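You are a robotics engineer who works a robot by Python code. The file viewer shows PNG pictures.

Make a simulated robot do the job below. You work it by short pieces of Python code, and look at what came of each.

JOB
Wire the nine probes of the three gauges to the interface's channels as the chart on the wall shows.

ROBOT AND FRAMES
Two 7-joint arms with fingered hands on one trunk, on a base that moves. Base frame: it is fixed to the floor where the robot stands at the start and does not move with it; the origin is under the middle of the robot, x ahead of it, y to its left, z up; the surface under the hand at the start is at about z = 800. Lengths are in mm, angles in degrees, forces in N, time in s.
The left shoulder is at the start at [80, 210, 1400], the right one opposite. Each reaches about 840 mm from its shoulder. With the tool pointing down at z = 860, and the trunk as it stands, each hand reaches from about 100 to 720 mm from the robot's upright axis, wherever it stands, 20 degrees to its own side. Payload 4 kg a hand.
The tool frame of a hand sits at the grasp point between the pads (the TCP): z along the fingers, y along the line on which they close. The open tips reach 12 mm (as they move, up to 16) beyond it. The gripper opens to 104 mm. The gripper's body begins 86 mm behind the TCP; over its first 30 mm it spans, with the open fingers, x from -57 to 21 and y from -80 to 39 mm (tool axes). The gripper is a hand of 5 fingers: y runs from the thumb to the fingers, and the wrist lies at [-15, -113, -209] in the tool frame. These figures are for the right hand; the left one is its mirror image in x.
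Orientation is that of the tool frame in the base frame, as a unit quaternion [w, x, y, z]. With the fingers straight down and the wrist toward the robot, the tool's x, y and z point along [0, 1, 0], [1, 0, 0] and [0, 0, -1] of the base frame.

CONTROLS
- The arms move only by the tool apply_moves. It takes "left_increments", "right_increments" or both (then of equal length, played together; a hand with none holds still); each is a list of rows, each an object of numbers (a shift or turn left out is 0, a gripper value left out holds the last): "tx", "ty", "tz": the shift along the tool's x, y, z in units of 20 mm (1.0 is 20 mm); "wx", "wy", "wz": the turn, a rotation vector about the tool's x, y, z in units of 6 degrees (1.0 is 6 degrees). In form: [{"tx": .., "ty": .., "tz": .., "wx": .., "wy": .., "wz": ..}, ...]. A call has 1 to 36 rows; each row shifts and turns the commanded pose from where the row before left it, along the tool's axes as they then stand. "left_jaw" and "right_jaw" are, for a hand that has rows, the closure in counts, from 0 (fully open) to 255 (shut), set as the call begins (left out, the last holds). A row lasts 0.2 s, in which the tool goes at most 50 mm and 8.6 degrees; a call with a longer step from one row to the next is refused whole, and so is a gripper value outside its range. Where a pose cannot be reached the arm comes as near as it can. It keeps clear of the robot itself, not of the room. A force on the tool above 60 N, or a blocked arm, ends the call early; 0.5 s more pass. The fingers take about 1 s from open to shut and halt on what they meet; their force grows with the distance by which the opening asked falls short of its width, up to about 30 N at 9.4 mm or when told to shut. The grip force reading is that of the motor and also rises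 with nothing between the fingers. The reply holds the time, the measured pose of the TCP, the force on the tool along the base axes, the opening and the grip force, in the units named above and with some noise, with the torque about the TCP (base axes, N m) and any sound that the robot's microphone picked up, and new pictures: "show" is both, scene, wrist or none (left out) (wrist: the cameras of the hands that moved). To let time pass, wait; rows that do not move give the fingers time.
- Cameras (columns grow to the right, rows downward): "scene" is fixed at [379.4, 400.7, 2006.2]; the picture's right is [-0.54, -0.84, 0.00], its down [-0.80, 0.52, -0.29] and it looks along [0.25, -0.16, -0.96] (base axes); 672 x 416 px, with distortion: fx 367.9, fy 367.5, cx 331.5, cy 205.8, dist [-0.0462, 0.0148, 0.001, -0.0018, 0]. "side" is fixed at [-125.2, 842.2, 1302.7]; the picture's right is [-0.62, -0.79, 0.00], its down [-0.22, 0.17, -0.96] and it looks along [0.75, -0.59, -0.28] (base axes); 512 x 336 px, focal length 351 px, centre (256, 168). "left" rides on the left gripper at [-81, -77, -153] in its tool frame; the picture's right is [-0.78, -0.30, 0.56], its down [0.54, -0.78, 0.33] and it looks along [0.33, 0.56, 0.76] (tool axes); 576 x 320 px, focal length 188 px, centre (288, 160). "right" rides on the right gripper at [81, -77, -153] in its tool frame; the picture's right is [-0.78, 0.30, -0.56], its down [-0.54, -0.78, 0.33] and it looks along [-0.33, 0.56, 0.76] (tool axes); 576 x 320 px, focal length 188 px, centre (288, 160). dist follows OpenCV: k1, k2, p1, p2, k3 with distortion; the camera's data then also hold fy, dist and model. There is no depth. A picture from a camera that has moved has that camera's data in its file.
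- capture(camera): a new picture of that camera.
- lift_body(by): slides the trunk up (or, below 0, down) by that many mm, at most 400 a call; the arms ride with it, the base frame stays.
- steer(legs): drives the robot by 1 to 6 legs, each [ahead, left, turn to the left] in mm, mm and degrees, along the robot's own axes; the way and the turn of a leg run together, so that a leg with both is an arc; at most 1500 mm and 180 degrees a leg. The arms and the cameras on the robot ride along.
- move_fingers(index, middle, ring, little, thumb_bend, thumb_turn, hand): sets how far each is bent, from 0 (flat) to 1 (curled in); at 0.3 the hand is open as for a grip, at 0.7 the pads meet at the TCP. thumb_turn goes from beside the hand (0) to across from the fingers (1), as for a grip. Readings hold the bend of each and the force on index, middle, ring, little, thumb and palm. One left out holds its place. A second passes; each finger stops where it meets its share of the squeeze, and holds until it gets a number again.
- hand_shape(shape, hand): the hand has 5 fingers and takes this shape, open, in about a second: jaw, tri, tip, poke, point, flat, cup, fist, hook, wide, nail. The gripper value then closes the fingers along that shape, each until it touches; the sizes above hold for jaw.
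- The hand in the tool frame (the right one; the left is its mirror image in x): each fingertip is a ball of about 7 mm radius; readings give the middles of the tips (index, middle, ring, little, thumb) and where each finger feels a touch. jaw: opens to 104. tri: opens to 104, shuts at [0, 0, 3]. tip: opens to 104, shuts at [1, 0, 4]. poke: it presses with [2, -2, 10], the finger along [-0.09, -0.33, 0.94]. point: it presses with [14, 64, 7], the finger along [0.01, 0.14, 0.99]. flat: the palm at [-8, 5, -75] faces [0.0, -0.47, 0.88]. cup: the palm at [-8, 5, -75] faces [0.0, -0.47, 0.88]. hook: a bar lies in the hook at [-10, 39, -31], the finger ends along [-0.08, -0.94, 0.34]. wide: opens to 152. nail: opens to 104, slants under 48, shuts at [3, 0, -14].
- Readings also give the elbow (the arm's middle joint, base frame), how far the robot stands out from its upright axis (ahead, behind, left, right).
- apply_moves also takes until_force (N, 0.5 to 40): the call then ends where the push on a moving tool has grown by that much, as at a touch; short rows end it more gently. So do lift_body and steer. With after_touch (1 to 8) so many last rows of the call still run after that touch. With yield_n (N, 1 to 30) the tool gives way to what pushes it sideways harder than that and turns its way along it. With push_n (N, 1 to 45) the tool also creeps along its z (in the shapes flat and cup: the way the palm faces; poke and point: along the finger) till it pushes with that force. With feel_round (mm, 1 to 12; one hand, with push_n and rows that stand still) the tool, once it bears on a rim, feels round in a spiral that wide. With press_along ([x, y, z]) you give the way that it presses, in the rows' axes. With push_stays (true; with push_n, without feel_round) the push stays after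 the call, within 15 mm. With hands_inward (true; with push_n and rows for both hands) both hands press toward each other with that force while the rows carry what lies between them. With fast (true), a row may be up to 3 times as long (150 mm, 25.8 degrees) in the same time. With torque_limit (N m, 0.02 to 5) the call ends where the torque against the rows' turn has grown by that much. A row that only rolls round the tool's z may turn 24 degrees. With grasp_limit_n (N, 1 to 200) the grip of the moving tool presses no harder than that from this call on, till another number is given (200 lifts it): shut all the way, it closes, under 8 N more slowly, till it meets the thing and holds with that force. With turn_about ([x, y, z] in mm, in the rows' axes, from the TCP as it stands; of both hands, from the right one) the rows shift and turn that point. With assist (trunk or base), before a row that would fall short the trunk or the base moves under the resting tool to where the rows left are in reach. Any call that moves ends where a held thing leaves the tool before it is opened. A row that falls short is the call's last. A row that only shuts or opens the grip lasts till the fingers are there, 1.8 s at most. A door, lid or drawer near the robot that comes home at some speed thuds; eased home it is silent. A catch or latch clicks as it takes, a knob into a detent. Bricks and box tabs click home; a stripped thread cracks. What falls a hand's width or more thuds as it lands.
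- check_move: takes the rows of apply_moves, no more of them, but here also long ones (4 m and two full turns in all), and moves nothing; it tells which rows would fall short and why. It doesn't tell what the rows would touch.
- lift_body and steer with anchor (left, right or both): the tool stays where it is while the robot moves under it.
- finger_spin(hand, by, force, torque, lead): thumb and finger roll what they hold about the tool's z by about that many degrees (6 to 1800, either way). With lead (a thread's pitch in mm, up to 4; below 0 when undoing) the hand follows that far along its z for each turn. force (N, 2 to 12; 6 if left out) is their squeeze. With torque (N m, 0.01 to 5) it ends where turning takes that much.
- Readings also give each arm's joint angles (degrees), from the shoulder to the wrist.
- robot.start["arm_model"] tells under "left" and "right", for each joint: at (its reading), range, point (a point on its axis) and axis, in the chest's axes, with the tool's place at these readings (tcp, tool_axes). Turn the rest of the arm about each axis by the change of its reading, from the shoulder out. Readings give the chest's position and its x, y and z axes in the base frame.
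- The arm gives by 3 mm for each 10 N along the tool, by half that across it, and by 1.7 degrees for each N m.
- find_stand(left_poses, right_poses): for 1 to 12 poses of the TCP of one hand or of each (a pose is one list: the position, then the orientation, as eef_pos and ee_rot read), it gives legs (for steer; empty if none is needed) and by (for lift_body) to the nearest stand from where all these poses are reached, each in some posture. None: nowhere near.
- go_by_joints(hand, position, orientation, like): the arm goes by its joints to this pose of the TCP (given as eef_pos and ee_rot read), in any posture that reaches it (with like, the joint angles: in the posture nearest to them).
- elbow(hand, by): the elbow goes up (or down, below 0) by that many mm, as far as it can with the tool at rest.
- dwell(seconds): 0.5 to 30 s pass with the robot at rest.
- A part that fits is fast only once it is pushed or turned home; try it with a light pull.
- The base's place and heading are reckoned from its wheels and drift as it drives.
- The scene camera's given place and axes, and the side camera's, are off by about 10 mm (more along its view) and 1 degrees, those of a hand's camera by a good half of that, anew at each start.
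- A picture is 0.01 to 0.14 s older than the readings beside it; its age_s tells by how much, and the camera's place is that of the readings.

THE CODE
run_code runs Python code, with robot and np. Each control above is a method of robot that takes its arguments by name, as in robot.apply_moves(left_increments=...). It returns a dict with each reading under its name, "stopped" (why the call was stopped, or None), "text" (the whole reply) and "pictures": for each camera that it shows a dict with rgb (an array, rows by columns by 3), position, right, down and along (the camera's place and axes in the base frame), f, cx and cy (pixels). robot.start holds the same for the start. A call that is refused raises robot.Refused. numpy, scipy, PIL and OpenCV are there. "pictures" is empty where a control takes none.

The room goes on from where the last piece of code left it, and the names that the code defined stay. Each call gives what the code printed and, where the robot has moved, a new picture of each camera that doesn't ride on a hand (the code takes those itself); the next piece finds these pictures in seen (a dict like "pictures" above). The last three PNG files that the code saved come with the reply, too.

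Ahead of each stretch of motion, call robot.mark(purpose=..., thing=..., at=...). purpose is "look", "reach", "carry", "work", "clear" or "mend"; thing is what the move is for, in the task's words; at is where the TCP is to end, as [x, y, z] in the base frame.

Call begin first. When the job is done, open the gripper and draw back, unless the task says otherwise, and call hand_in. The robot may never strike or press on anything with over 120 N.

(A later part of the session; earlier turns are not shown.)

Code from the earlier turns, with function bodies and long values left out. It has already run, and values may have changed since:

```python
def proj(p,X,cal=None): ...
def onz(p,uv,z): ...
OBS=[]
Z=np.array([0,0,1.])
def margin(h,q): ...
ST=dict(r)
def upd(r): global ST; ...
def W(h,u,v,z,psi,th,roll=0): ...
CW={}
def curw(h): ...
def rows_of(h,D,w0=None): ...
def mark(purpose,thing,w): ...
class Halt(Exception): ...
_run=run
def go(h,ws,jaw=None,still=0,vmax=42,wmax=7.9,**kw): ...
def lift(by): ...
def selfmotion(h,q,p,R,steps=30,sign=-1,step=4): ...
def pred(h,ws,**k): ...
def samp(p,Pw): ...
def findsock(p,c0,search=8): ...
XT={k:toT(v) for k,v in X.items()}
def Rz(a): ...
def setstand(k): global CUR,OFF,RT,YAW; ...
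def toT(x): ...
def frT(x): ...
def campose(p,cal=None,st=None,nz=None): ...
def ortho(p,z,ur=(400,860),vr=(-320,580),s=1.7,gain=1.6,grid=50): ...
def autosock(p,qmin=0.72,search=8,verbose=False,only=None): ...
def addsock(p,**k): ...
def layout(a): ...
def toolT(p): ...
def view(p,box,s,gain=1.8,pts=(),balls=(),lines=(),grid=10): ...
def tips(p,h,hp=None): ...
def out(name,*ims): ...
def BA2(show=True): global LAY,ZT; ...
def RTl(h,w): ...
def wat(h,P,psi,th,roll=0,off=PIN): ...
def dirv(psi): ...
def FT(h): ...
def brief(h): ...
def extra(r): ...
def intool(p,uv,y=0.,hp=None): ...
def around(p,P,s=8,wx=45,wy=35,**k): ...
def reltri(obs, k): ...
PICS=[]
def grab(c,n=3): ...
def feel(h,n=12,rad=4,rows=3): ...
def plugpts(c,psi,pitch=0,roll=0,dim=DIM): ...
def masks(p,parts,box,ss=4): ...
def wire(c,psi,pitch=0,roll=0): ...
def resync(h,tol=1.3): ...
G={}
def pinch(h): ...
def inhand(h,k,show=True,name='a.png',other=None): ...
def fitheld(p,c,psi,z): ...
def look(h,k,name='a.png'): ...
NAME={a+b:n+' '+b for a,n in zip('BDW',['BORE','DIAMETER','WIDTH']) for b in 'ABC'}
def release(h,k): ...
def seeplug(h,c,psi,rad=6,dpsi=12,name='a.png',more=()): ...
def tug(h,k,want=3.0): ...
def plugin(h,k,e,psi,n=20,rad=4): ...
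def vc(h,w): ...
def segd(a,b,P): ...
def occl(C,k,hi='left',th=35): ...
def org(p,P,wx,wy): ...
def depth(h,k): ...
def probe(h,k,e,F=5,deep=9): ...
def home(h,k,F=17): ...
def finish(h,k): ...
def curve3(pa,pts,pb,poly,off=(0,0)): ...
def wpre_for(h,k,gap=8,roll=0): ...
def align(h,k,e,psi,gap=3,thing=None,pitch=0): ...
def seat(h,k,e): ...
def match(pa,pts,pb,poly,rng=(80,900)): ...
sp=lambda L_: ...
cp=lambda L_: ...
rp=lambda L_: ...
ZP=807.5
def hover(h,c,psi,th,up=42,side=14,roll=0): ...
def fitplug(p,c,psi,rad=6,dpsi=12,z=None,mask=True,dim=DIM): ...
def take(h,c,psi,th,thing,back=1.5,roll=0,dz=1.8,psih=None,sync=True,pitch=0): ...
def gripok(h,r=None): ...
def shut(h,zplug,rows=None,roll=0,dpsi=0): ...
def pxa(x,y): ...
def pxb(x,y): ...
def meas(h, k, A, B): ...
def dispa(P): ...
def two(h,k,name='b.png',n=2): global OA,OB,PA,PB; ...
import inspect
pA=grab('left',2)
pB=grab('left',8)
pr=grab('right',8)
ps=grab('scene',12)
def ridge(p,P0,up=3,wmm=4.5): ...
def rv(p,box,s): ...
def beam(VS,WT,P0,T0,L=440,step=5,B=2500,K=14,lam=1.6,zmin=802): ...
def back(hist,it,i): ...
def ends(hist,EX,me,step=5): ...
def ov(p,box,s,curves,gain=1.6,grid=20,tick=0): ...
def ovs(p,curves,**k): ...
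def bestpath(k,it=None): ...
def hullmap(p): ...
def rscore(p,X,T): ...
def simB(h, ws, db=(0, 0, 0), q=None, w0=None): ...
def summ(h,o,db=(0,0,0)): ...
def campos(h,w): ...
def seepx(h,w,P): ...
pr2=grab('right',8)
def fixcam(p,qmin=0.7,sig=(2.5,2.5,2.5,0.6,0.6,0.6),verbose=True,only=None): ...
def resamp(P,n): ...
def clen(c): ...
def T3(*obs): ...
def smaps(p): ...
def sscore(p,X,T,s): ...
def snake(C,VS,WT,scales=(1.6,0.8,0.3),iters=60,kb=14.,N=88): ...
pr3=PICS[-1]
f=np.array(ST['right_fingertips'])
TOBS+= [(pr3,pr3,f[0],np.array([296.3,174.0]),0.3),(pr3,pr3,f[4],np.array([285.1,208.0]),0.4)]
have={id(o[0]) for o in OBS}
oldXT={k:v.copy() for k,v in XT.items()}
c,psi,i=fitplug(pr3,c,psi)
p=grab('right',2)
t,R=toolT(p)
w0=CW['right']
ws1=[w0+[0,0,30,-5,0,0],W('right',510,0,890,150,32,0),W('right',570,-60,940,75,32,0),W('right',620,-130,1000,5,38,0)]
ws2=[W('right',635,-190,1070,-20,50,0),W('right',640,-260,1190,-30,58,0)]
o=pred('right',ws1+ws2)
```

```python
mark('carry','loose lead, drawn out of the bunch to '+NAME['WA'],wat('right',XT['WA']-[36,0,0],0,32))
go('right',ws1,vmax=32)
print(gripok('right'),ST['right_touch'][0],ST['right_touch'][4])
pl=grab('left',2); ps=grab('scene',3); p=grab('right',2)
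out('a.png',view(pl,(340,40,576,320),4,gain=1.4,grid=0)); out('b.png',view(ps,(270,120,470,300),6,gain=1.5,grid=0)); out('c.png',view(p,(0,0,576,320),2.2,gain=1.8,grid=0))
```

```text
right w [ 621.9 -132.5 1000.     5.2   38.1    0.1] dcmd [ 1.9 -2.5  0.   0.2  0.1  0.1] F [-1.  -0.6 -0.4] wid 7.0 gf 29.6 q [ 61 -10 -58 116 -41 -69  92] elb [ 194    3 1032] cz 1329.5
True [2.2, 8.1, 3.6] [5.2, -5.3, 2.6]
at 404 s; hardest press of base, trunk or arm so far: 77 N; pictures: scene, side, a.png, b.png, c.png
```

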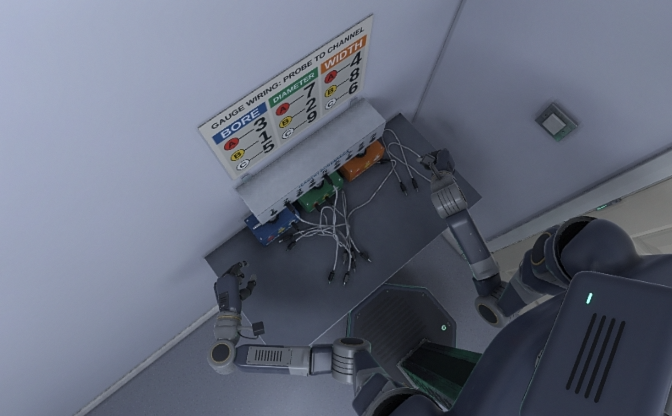

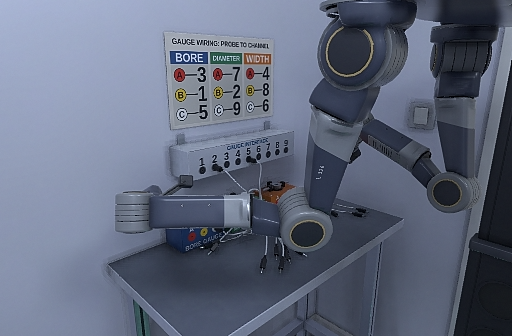

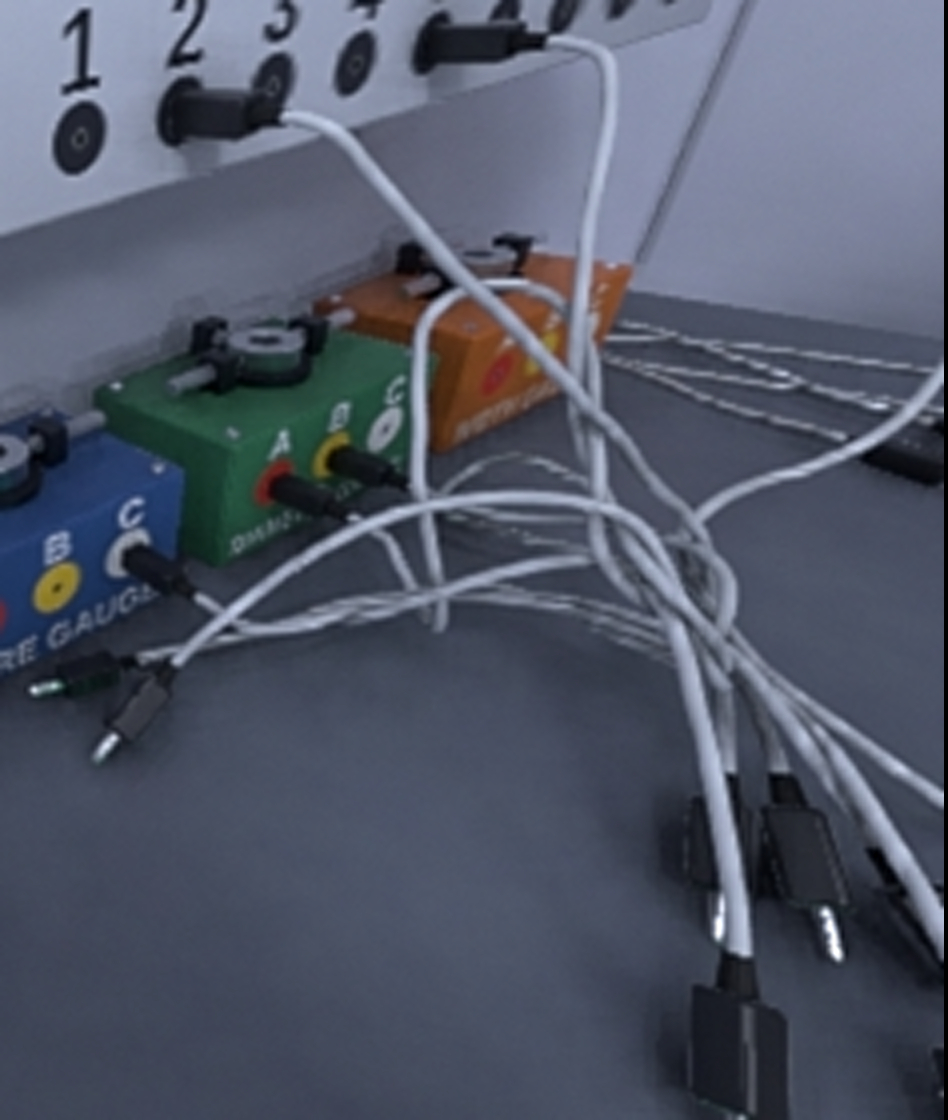

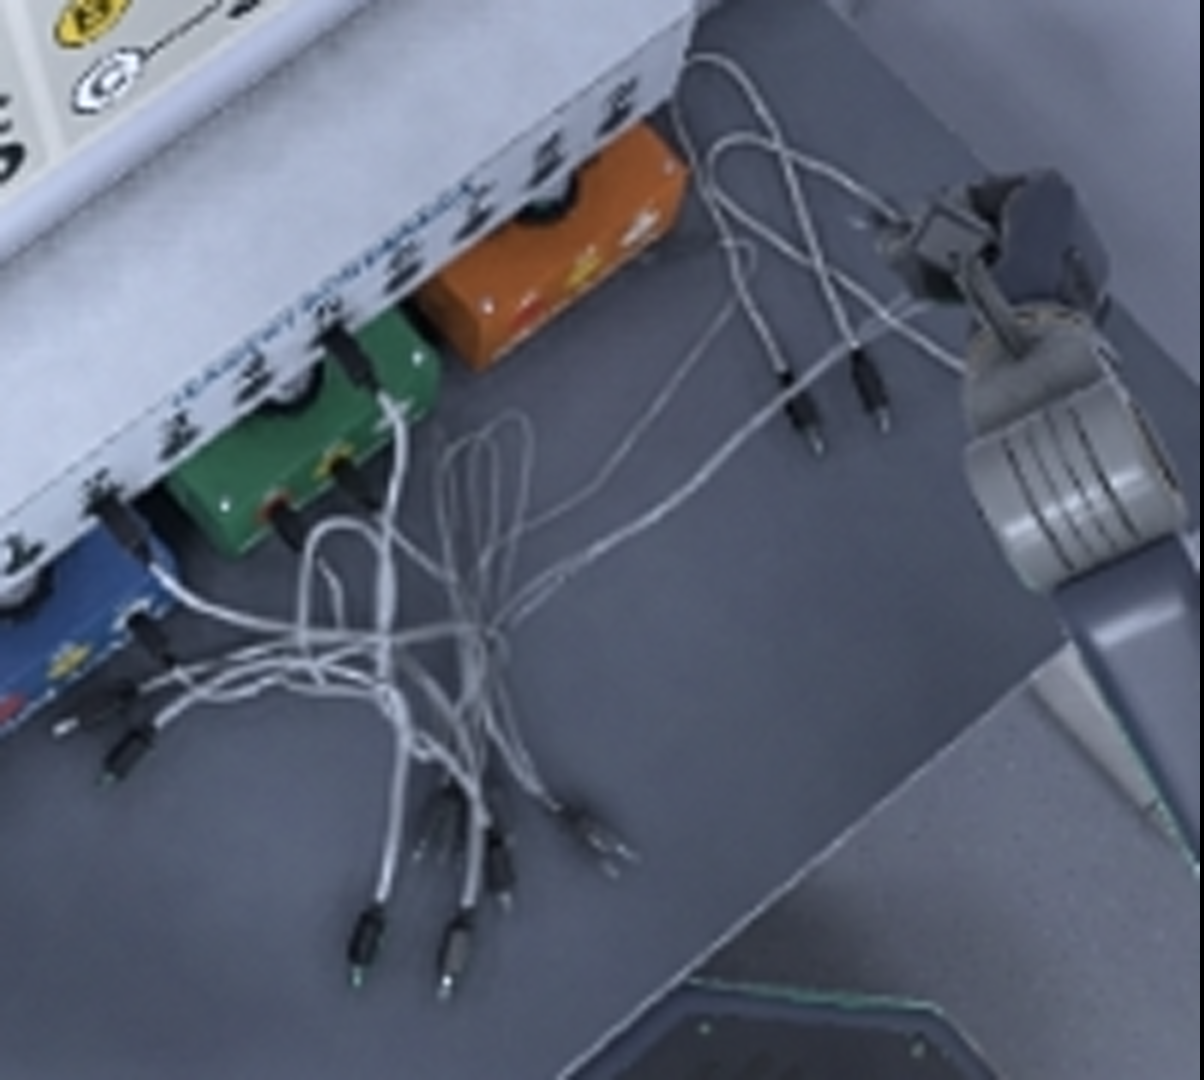

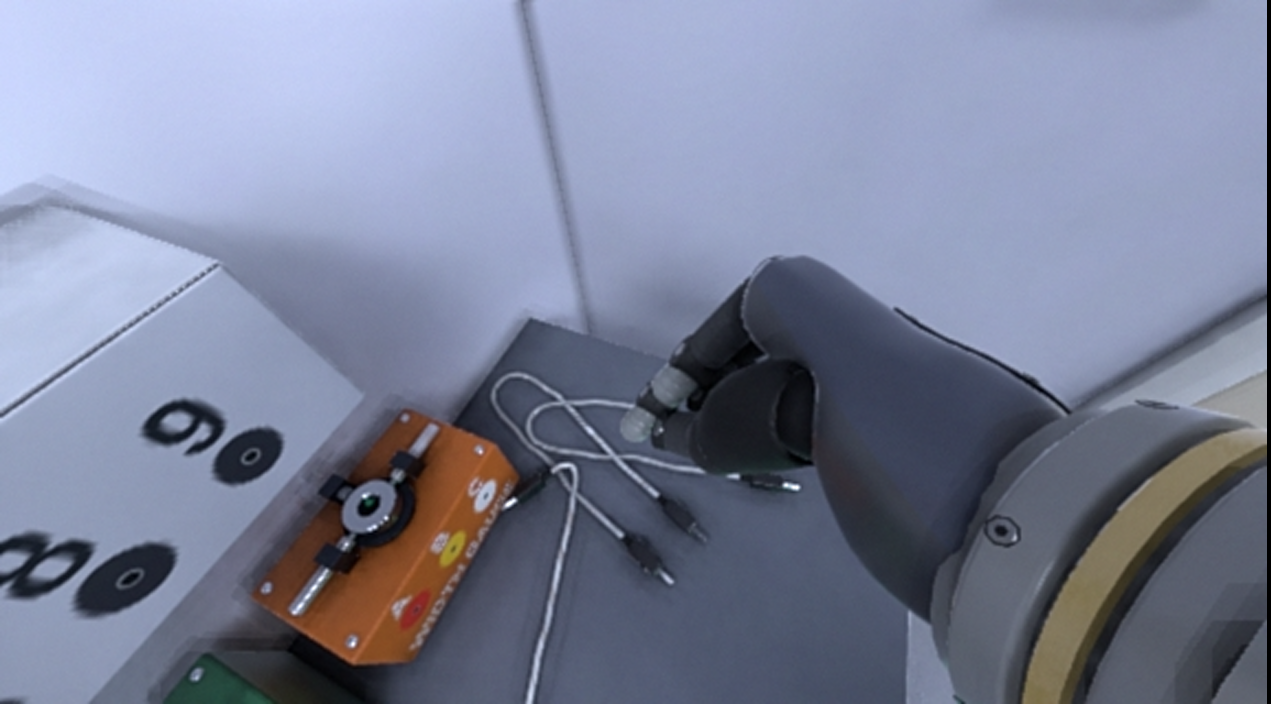

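```python
r=upd(robot.dwell(seconds=0.5)); extra(r); brief('right'); print(ST['right_touch'],ST['right_fingertips'])
pl=grab('left',6); ps=grab('scene',8); p=grab('right',4)
out('a.png',view(pl,(340,40,576,320),4.5,gain=1.4,grid=20)); out('b.png',ortho(ps,812,ur=(420,840),vr=(-300,400),s=2.2,gain=1.6)); out('c.png',view(p,(180,140,400,320),6,gain=2,grid=20))
```

```text
right w [ 622.  -132.1  999.9    5.2   38.1    0.1] dcmd [ 2.  -2.1 -0.1  0.2  0.1  0.1] F [-0.7 -0.9 -0.5] wid 0.0 gf 30.2 q [ 61 -10 -58 116 -41 -69  92] elb [ 194    3 1032] cz 1329.5
[[2.2, 8.1, 3.6], None, None, None, [5.2, -5.3, 2.6]] [[3.3, -5.9, 1.8], [-9.5, -3.0, -48.5], [-24.6, -6.6, -57.0], [-36.1, -7.8, -62.8], [-8.6, 2.7, -0.1]]
at 415 s; hardest press of base, trunk or arm so far: 77 N; pictures: scene, side, a.png, b.png, c.png
```

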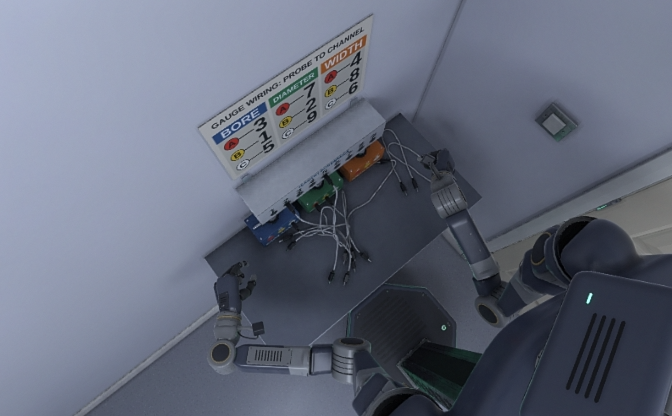

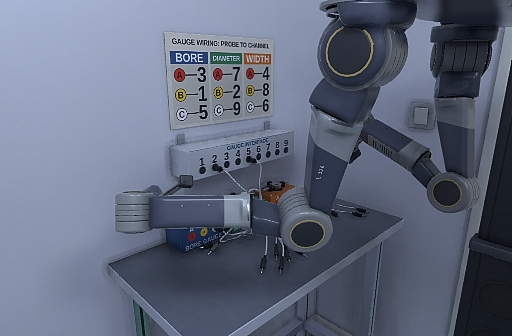

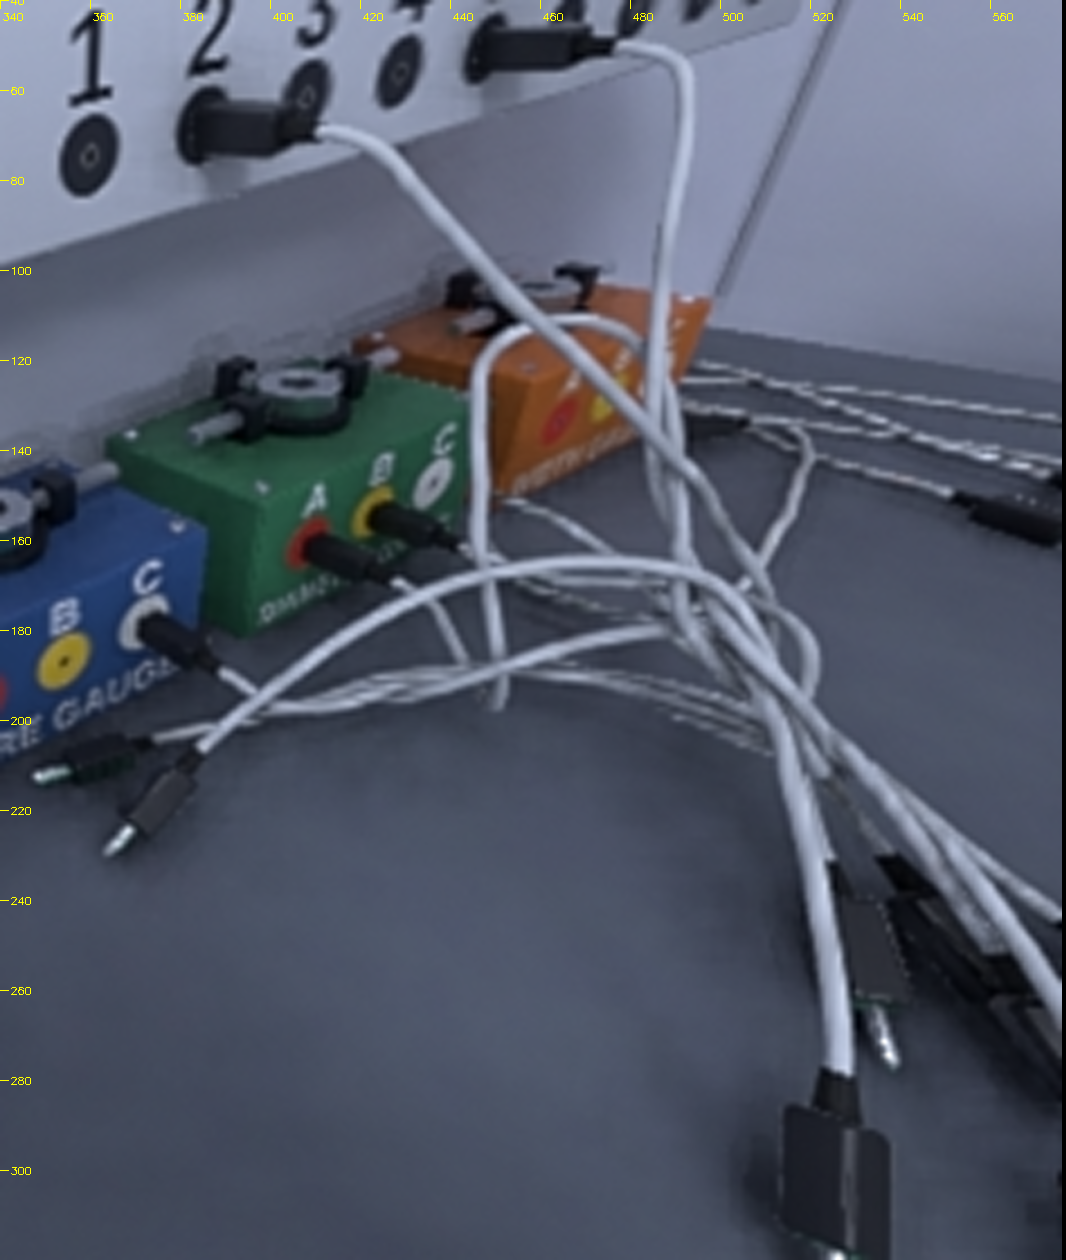

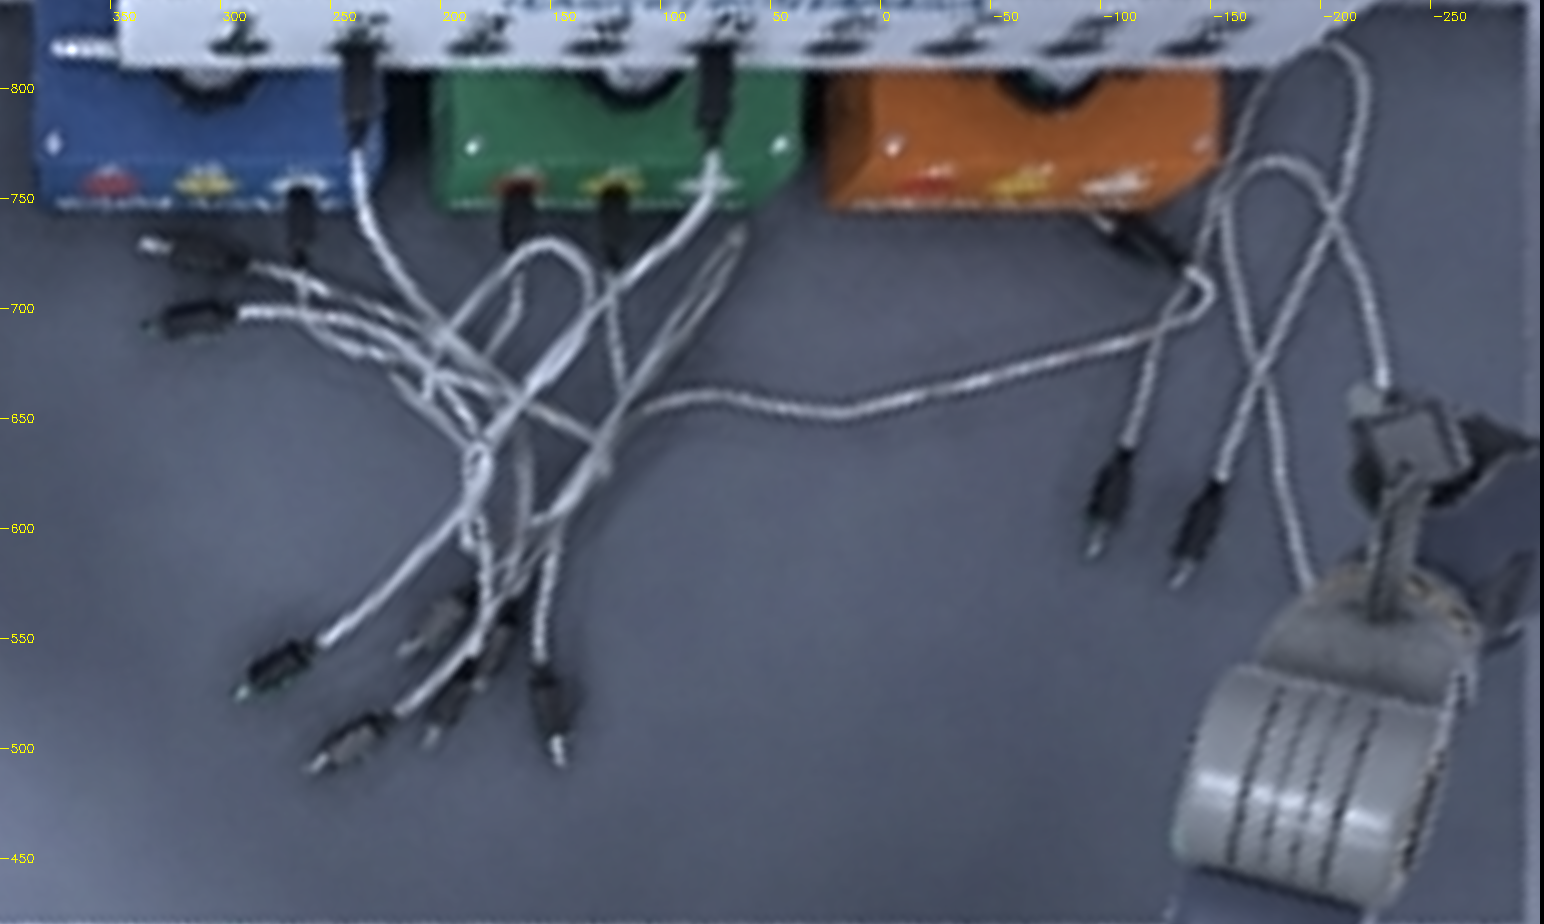

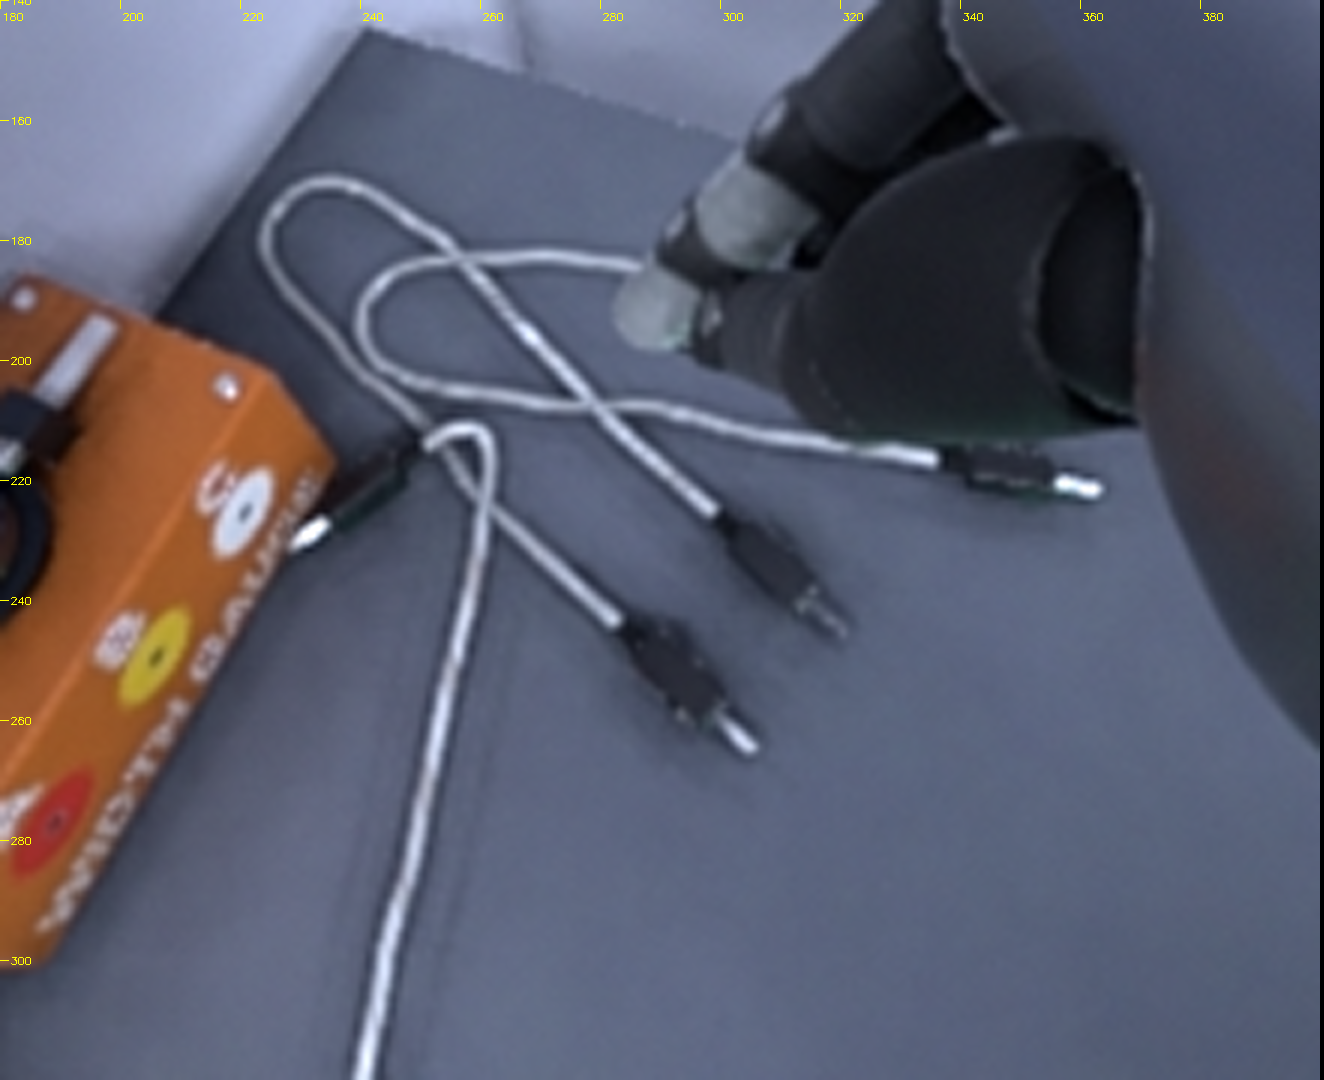

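```python
pr4=p; fixcam(pr4); fixcam(pl); pl4=pl; ps4=ps
out('a.png',view(pr4,(210,190,290,260),11,gain=2.4,grid=10),view(ps4,(370,140,410,185),16,gain=2,grid=5)); out('b.png',view(pl4,(470,110,550,170),12,gain=2,grid=10))
```

```text
right 3 nz [-1.5 -2.7  0.1  0.  -0.1  0.2] rms 0.04
left 10 nz [-0.7 -1.1  1.5  0.   0.1  0. ] rms 0.11
at 415 s; hardest press of base, trunk or arm so far: 77 N; pictures: a.png, b.png
```

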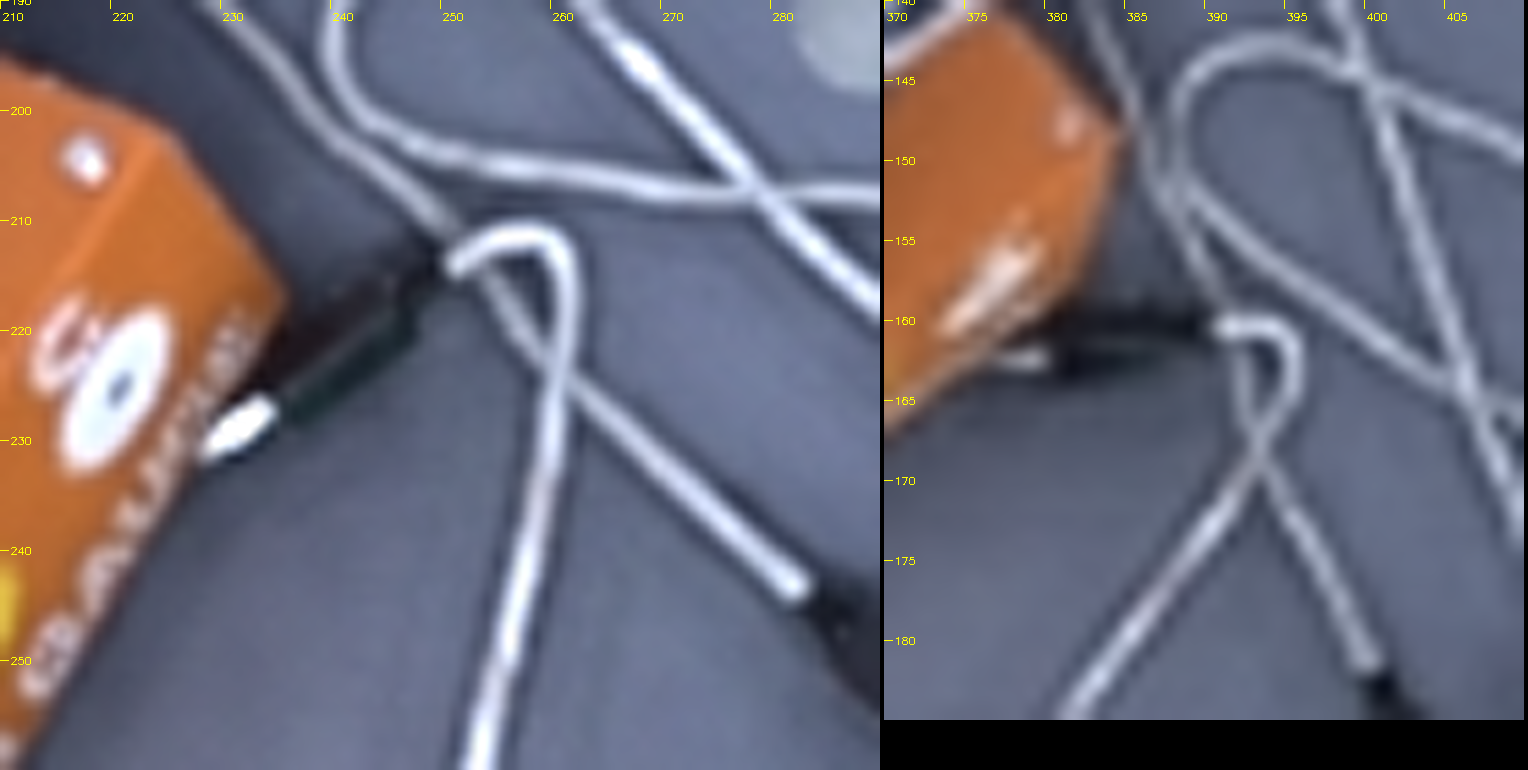

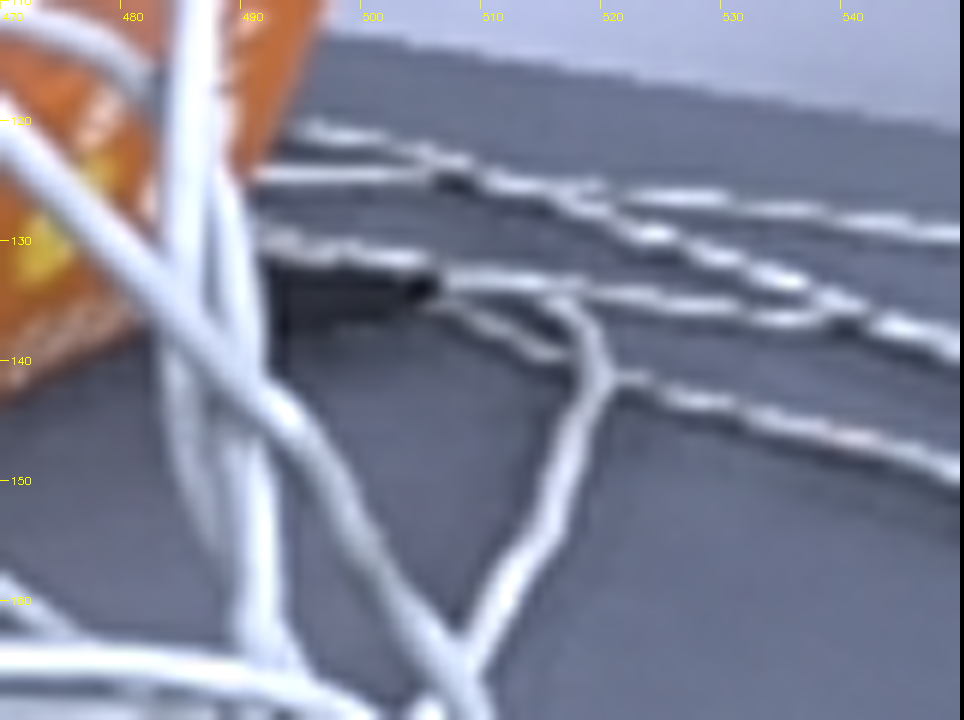

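```python
e=T3((pr4,(251,214.3)),(ps4,(390.7,160.5)),(pl4,(506.5,133.7)))
tp=T3((pr4,(228,231.5)),(ps4,(376,162.5)))
b=T3((pr4,(260,212.5)),(ps4,(395,161.2)),(pl4,(516,134.7)))
b2=T3((pr4,(260.5,223)),(ps4,(393.3,168)),(pl4,(520,141.5)))
print('corner',onz(pr4,(236,217),801),onz(pr4,(225,202.5),877), np.linalg.norm(tp-e))
print('R1 strand',[np.round(onz(pr4,x,804)) for x in [(240,202),(250,211),(262,225),(282,243)]])
print('M2',[np.round(onz(pr4,x,812)) for x in [(259,240),(253,260),(247,290),(241,319)]])
```

```text
[ 719.2 -140.4  808.9] [np.float64(0.3), np.float64(0.1), np.float64(0.2)]
[745.1 -95.  808.3] [np.float64(0.3), np.float64(0.1)]
[ 706.3 -151.2  806.8] [np.float64(0.5), np.float64(0.4), np.float64(0.4)]
[ 693.2 -132.9  801.1] [np.float64(1.5), np.float64(0.4), np.float64(2.0)]
corner [ 748.6 -126.1  801. ] [ 746.1 -125.2  877. ] 52.33953099504187
R1 strand [array([ 757., -157.,  804.]), array([ 727., -147.,  804.]), array([ 691., -131.,  804.]), array([ 641., -115.,  804.])]
M2 [array([ 681., -103.,  812.]), array([676., -70., 812.]), array([664., -29., 812.]), array([654.,   6., 812.])]
at 415 s; hardest press of base, trunk or arm so far: 77 N; pictures: none, as the robot has not moved
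```

```python
c=np.array([731.2,-119.4,808.3]); psi=60.3
cg=c-dirv(psi)*4.5
wg,wh=hover('right',cg,psi,32,up=45,side=14)
resync('right'); mark('mend','fallen plug of the loose lead',wg)
ws=[W('right',680,-125,925,38,34,0),wh]; pred('right',ws)
go('right',ws,jaw=198)
print(ST['right_fingertips'])
p=grab('right',3); fixcam(p); t,R=toolT(p); f=np.array(ST['right_fingertips'])
c2,psi2,i=fitplug(p,c,psi,z=808); print(c2,psi2,i)
out('a.png',around(p,c,9,50,40,lines=wire(c,psi),gain=2.6,grid=10),around(p,c,9,50,40,gain=2.6,grid=0))
```

```text
pred right n 8 q [ 55.5  14.  -43.   74.4  31.3 -41.2  15.8] err 0.0 minmargin 33 elb [ 262.6 -101.2 1034.7] elb vmin -101 elb zmin 1029 wrist [ 555.  -170.9 1027. ]
right w [ 712.8 -119.6  855.7   60.4   32.1    0.1] dcmd [-2.1  0.2 -1.9  0.1  0.1  0.1] F [-0.4 -0.3 -0.2] wid 22.6 gf 0.2 q [ 62  14 -50  75  32 -41  17] elb [ 259 -108 1034] cz 1329.0
[[-0.3, 17.8, 3.4], [-9.2, -4.5, -46.7], [-24.3, -6.9, -56.2], [-36.9, -8.1, -61.4], [0.1, -19.6, 2.5]]
right 5 nz [-1.1 -0.7  0.3  0.1 -0.2  0.1] rms 0.04
[ 732.9 -119.8  808. ] 65.9837049813855 {'score': 0.89, 'vis': 0.93}
at 418 s; hardest press of base, trunk or arm so far: 77 N; pictures: scene, side, a.png
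```

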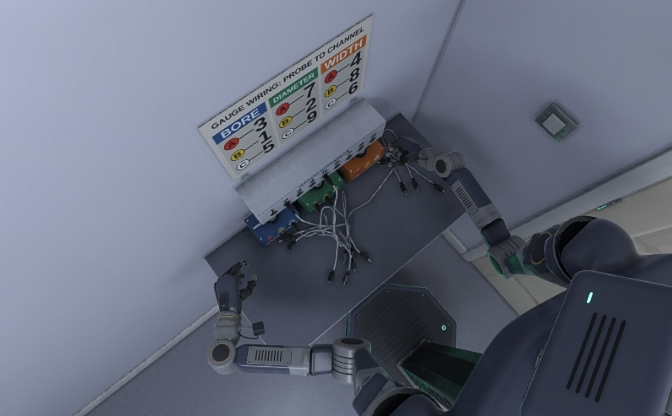

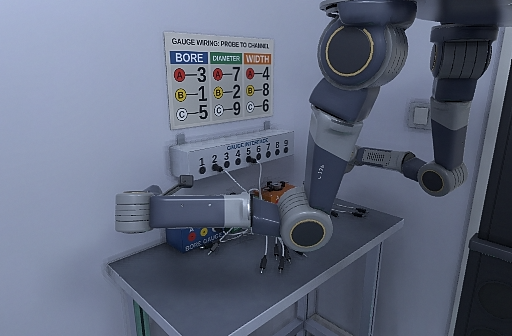

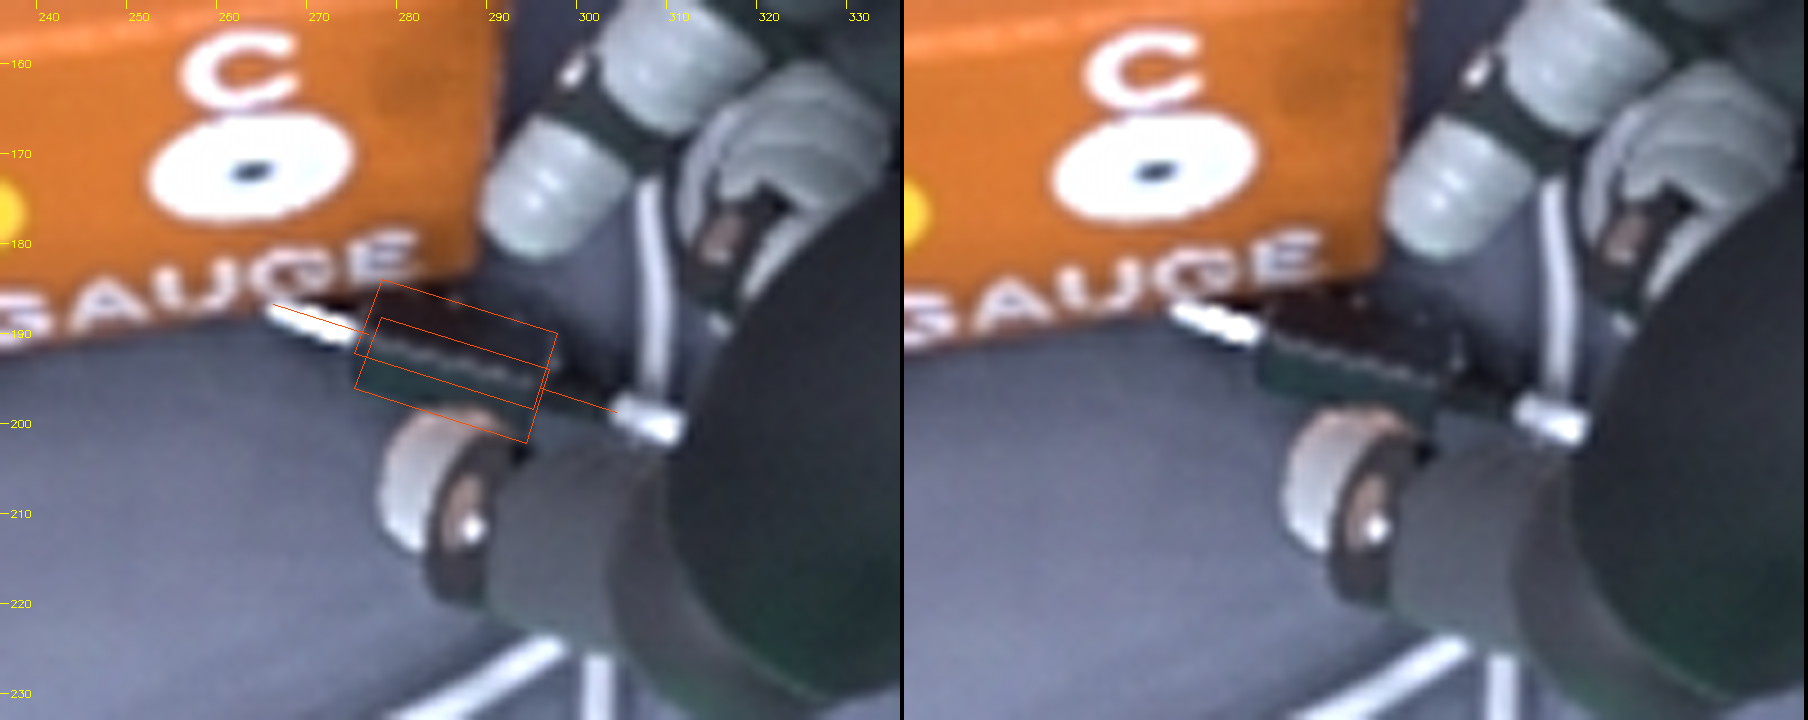

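```python
def take(h,c,psi,th,thing,back=1.5,roll=0,dz=1.0,psih=None,sync=True,pitch=0,purpose='reach'):
    if sync and margin(h,np.array(ST[h+'_joint angles'])).min()>3: resync(h,1.8)
    psih=psi if psih is None else psih
    psih+=360*np.round((CW[h][3]-psih)/360)
    ax=dirv(psi)*np.cos(np.radians(pitch))+Z*np.sin(np.radians(pitch))
    wg=wat(h,np.array([c[0],c[1],c[2]+dz])-ax*back,psih,th,roll); w0=CW[h]
    mark(purpose,thing,wg)
    a=wg+[0,0,16,0,0,0]; a[:2]+=0.06*(w0[:2]-wg[:2]); m=(w0+a)/2+np.concatenate([0.12*(a[:2]-w0[:2]),[0,0,0,0]])
    n=int(np.ceil(np.abs(a[3:]-w0[3:]).max()/15))
    pre=[m] if n<=1 else [w0+(a-w0)*s for s in np.linspace(0,1,2*n+1)[1:-1]]
    D=np.array(pre+[a,wg+[0,0,8,0,0,0],wg+[0,0,3,0,0,0],wg])
    r=_run(h,D,until_force=4); e=curw(h)-wg
    if r['stopped']:
        print('touch at',e)
        if e[2]>3.0: raise Halt('early touch')
    rows=[]
    if np.linalg.norm(e[:2])>2.2 or e[2]>0.9 and not r['stopped']:
        d=-e*[1,1,0 if r['stopped'] or e[2]<0.9 else 1,0,0,0]; rows=rows_of(h,[CW[h]+d]); CW[h]=CW[h]+d; print('trim',d)
    shut(h,c[2]-ax[2]*back,rows,roll,float((psi-psih+180)%360-180)); G[h]['th']-=pitch; G[h]['back']=back
    resync(h,1.8)
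take('right',np.array([730.8,-119.2,808.0]),60.5,32,'fallen plug of the loose lead',back=5.5,purpose='mend')
p=grab('right',1); t,R=toolT(p)
out('a.png',around(p,t,8,45,40,gain=2.6,grid=10))
```

```text
right w [ 726.8 -126.4  813.4   60.2   32.1    0.2] dcmd [-0.3 -0.7  1.3 -0.3  0.1  0.2] F [-0.4  2.   0.6] wid 22.6 gf 0.0 q [ 57  19 -50  63  39 -32  14] elb [ 274 -123 1040] cz 1329.0
trim [ 0.3  0.7 -1.3  0.  -0.  -0. ]
grip 10.1 [27.3, 0.1, 0.1, 0.0, 27.5, 0.1] [[0.9, 5.5, 2.7], None, None, None, [-0.2, -7.2, 3.2]] [-0.4 -0.6  0.5]
{'th': 32.094049029160054, 'dz': 1.830304358948979, 'roll': 0, 'dpsi': 0.0} [ 727.6 -124.4  809.8]
at 422 s; hardest press of base, trunk or arm so far: 77 N; pictures: scene, side, a.png
```

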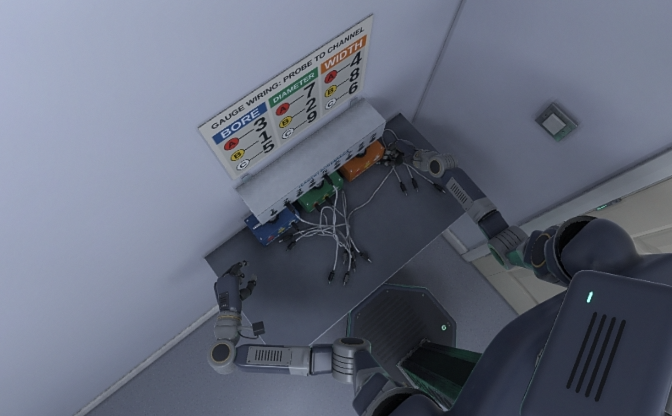

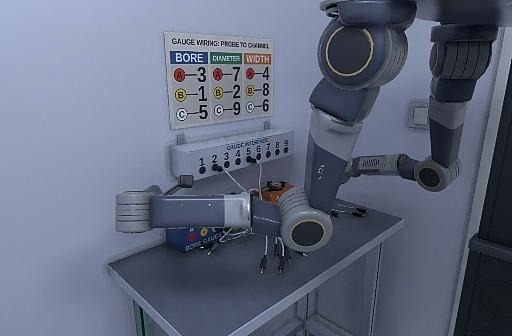

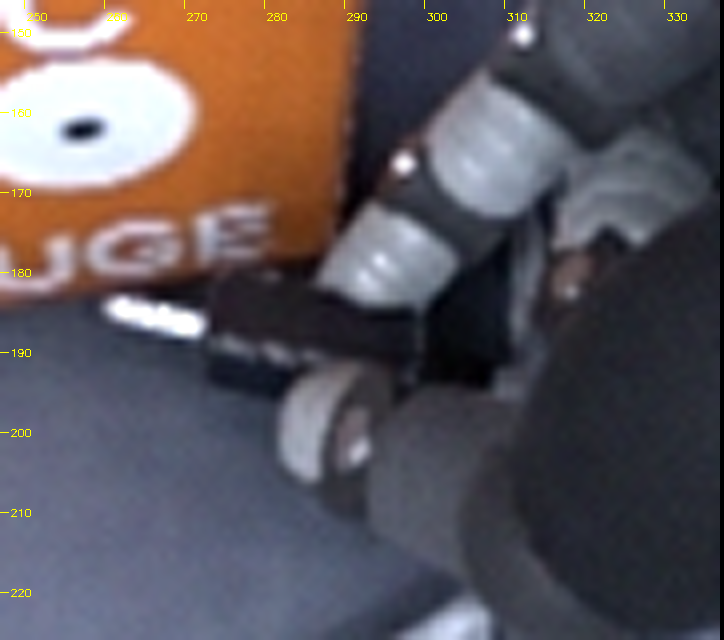

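```python
def wpre_for(h,k,gap=8,roll=0):
    return wat(h,XT[k]+[-26.5-G[h].get('back',1.5)-gap,0,np.clip(G[h]['dz'],0,4)],-G[h]['dpsi'],G[h]['th'],roll,off=np.array([-1.5 if h=='left' else 0.5,-0.5,3.3]))
def two(h,k,name='b.png',n=1,sb=14,wb=(28,14)):
    o='right' if h=='left' else 'left'; global PA,PB,OA,OB
    PA=grab(h,n); PB=grab(o,n+1); P=XT[k]+[-24,0,0]; OA=org(PA,P,33,17); OB=org(PB,P,28,14)
    ln=[[XT[k]+[3,0,0],XT[k]+[9,0,0]],[XT[k]-[54,0,0],XT[k]-[62,0,0]]]
    out(name,around(PA,P,12,33,17,gain=2.4,grid=0,lines=ln),around(PB,P,14,28,14,gain=1.7,grid=0,lines=ln))
    print('model hole A',np.round(dispa(XT[k])),'B',np.round((proj(PB,XT[k])[0]-OB)*14+[796,0]),'touch',ST[h+'_touch'][0],ST[h+'_touch'][4])
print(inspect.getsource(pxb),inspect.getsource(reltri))
wp=wpre_for('right','WA',gap=7); w0=CW['right']
ws=[w0+[-12,-3,14,-3,0,0],W('right',700,-80,846,35,32,0),wp]
pred('right',ws); mark('carry','plug into '+NAME['WA'],wp)
go('right',ws,vmax=30)
two('right','WA')
e1,psi1,c1=inhand('right','WA')
```

```text
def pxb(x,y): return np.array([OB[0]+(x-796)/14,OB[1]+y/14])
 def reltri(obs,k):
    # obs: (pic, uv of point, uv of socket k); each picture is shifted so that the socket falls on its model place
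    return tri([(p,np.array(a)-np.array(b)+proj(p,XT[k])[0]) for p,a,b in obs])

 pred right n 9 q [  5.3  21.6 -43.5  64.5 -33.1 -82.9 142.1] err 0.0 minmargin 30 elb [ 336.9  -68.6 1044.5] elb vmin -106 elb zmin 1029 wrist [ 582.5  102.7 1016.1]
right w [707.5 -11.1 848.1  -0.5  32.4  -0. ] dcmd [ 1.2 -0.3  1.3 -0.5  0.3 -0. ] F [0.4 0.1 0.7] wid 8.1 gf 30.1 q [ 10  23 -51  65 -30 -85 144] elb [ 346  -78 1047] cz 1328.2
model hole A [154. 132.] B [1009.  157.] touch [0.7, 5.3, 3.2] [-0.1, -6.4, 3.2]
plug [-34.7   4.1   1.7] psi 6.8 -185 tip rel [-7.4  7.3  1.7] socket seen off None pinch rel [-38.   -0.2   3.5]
at 424 s; hardest press of base, trunk or arm so far: 77 N; pictures: scene, side, b.png, a.png
```

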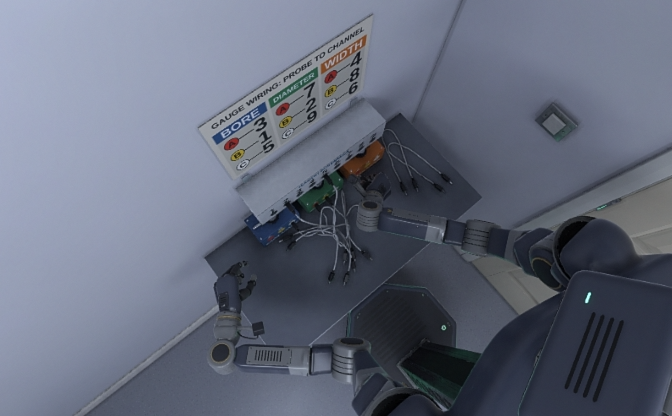

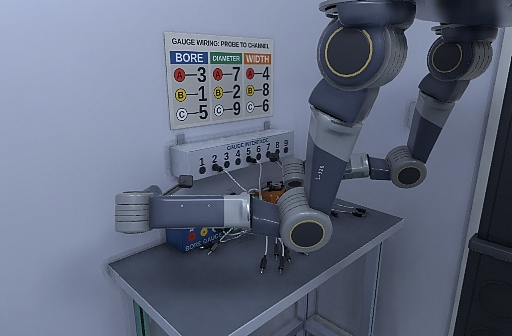

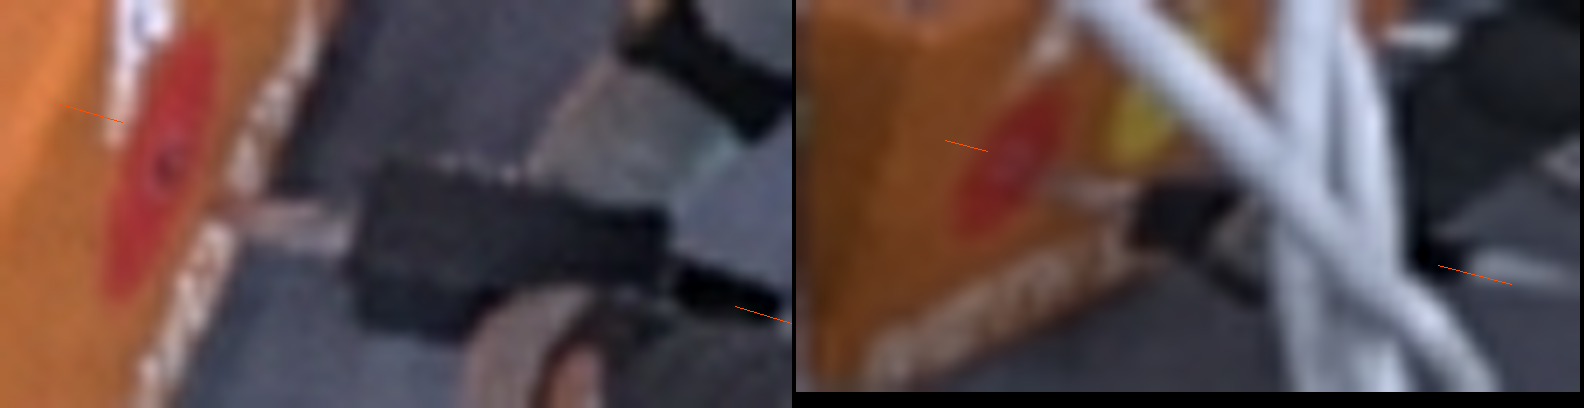

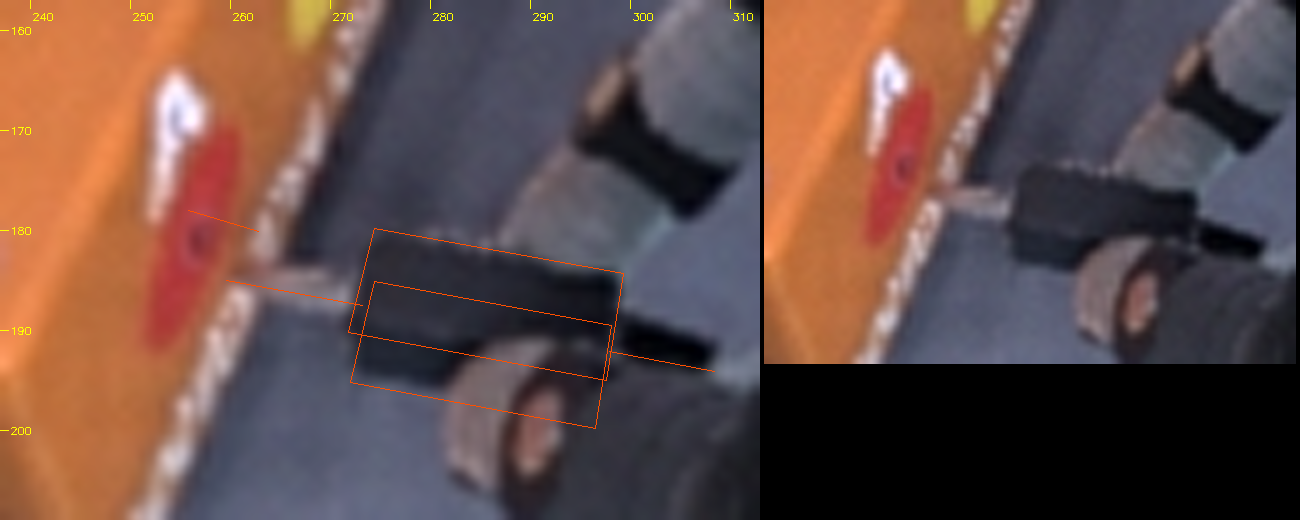

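```python
e,ps_,pt_=meas('right','WA',[(167,163),(203,208),(780,298)],[(1010,163),(1040,182),(1470,263)])
align('right','WA',e,ps_,gap=2.5,pitch=np.clip(pt_,-6,6))
two('right','WA')
```

```text
tip [-5.1  2.7 -0.6] res [ 0.6  0.  -0.3 -0.1] psi 8.0 pitch -1.2
right w [709.   -9.5 847.3  -8.5  33.3  -0.3] dcmd [ 0.3 -0.9  0.7 -0.5 -0.1 -0.3] F [-0.5  0.2  0.2] wid 8.1 gf 30.0 q [  3  28 -48  59 -27 -90 153] elb [ 367  -65 1056] cz 1328.2
model hole A [136. 164.] B [1010.  157.] touch [0.7, 6.4, 3.0] [0.0, -7.4, 3.1]
at 425 s; hardest press of base, trunk or arm so far: 77 N; pictures: scene, side, b.png
```

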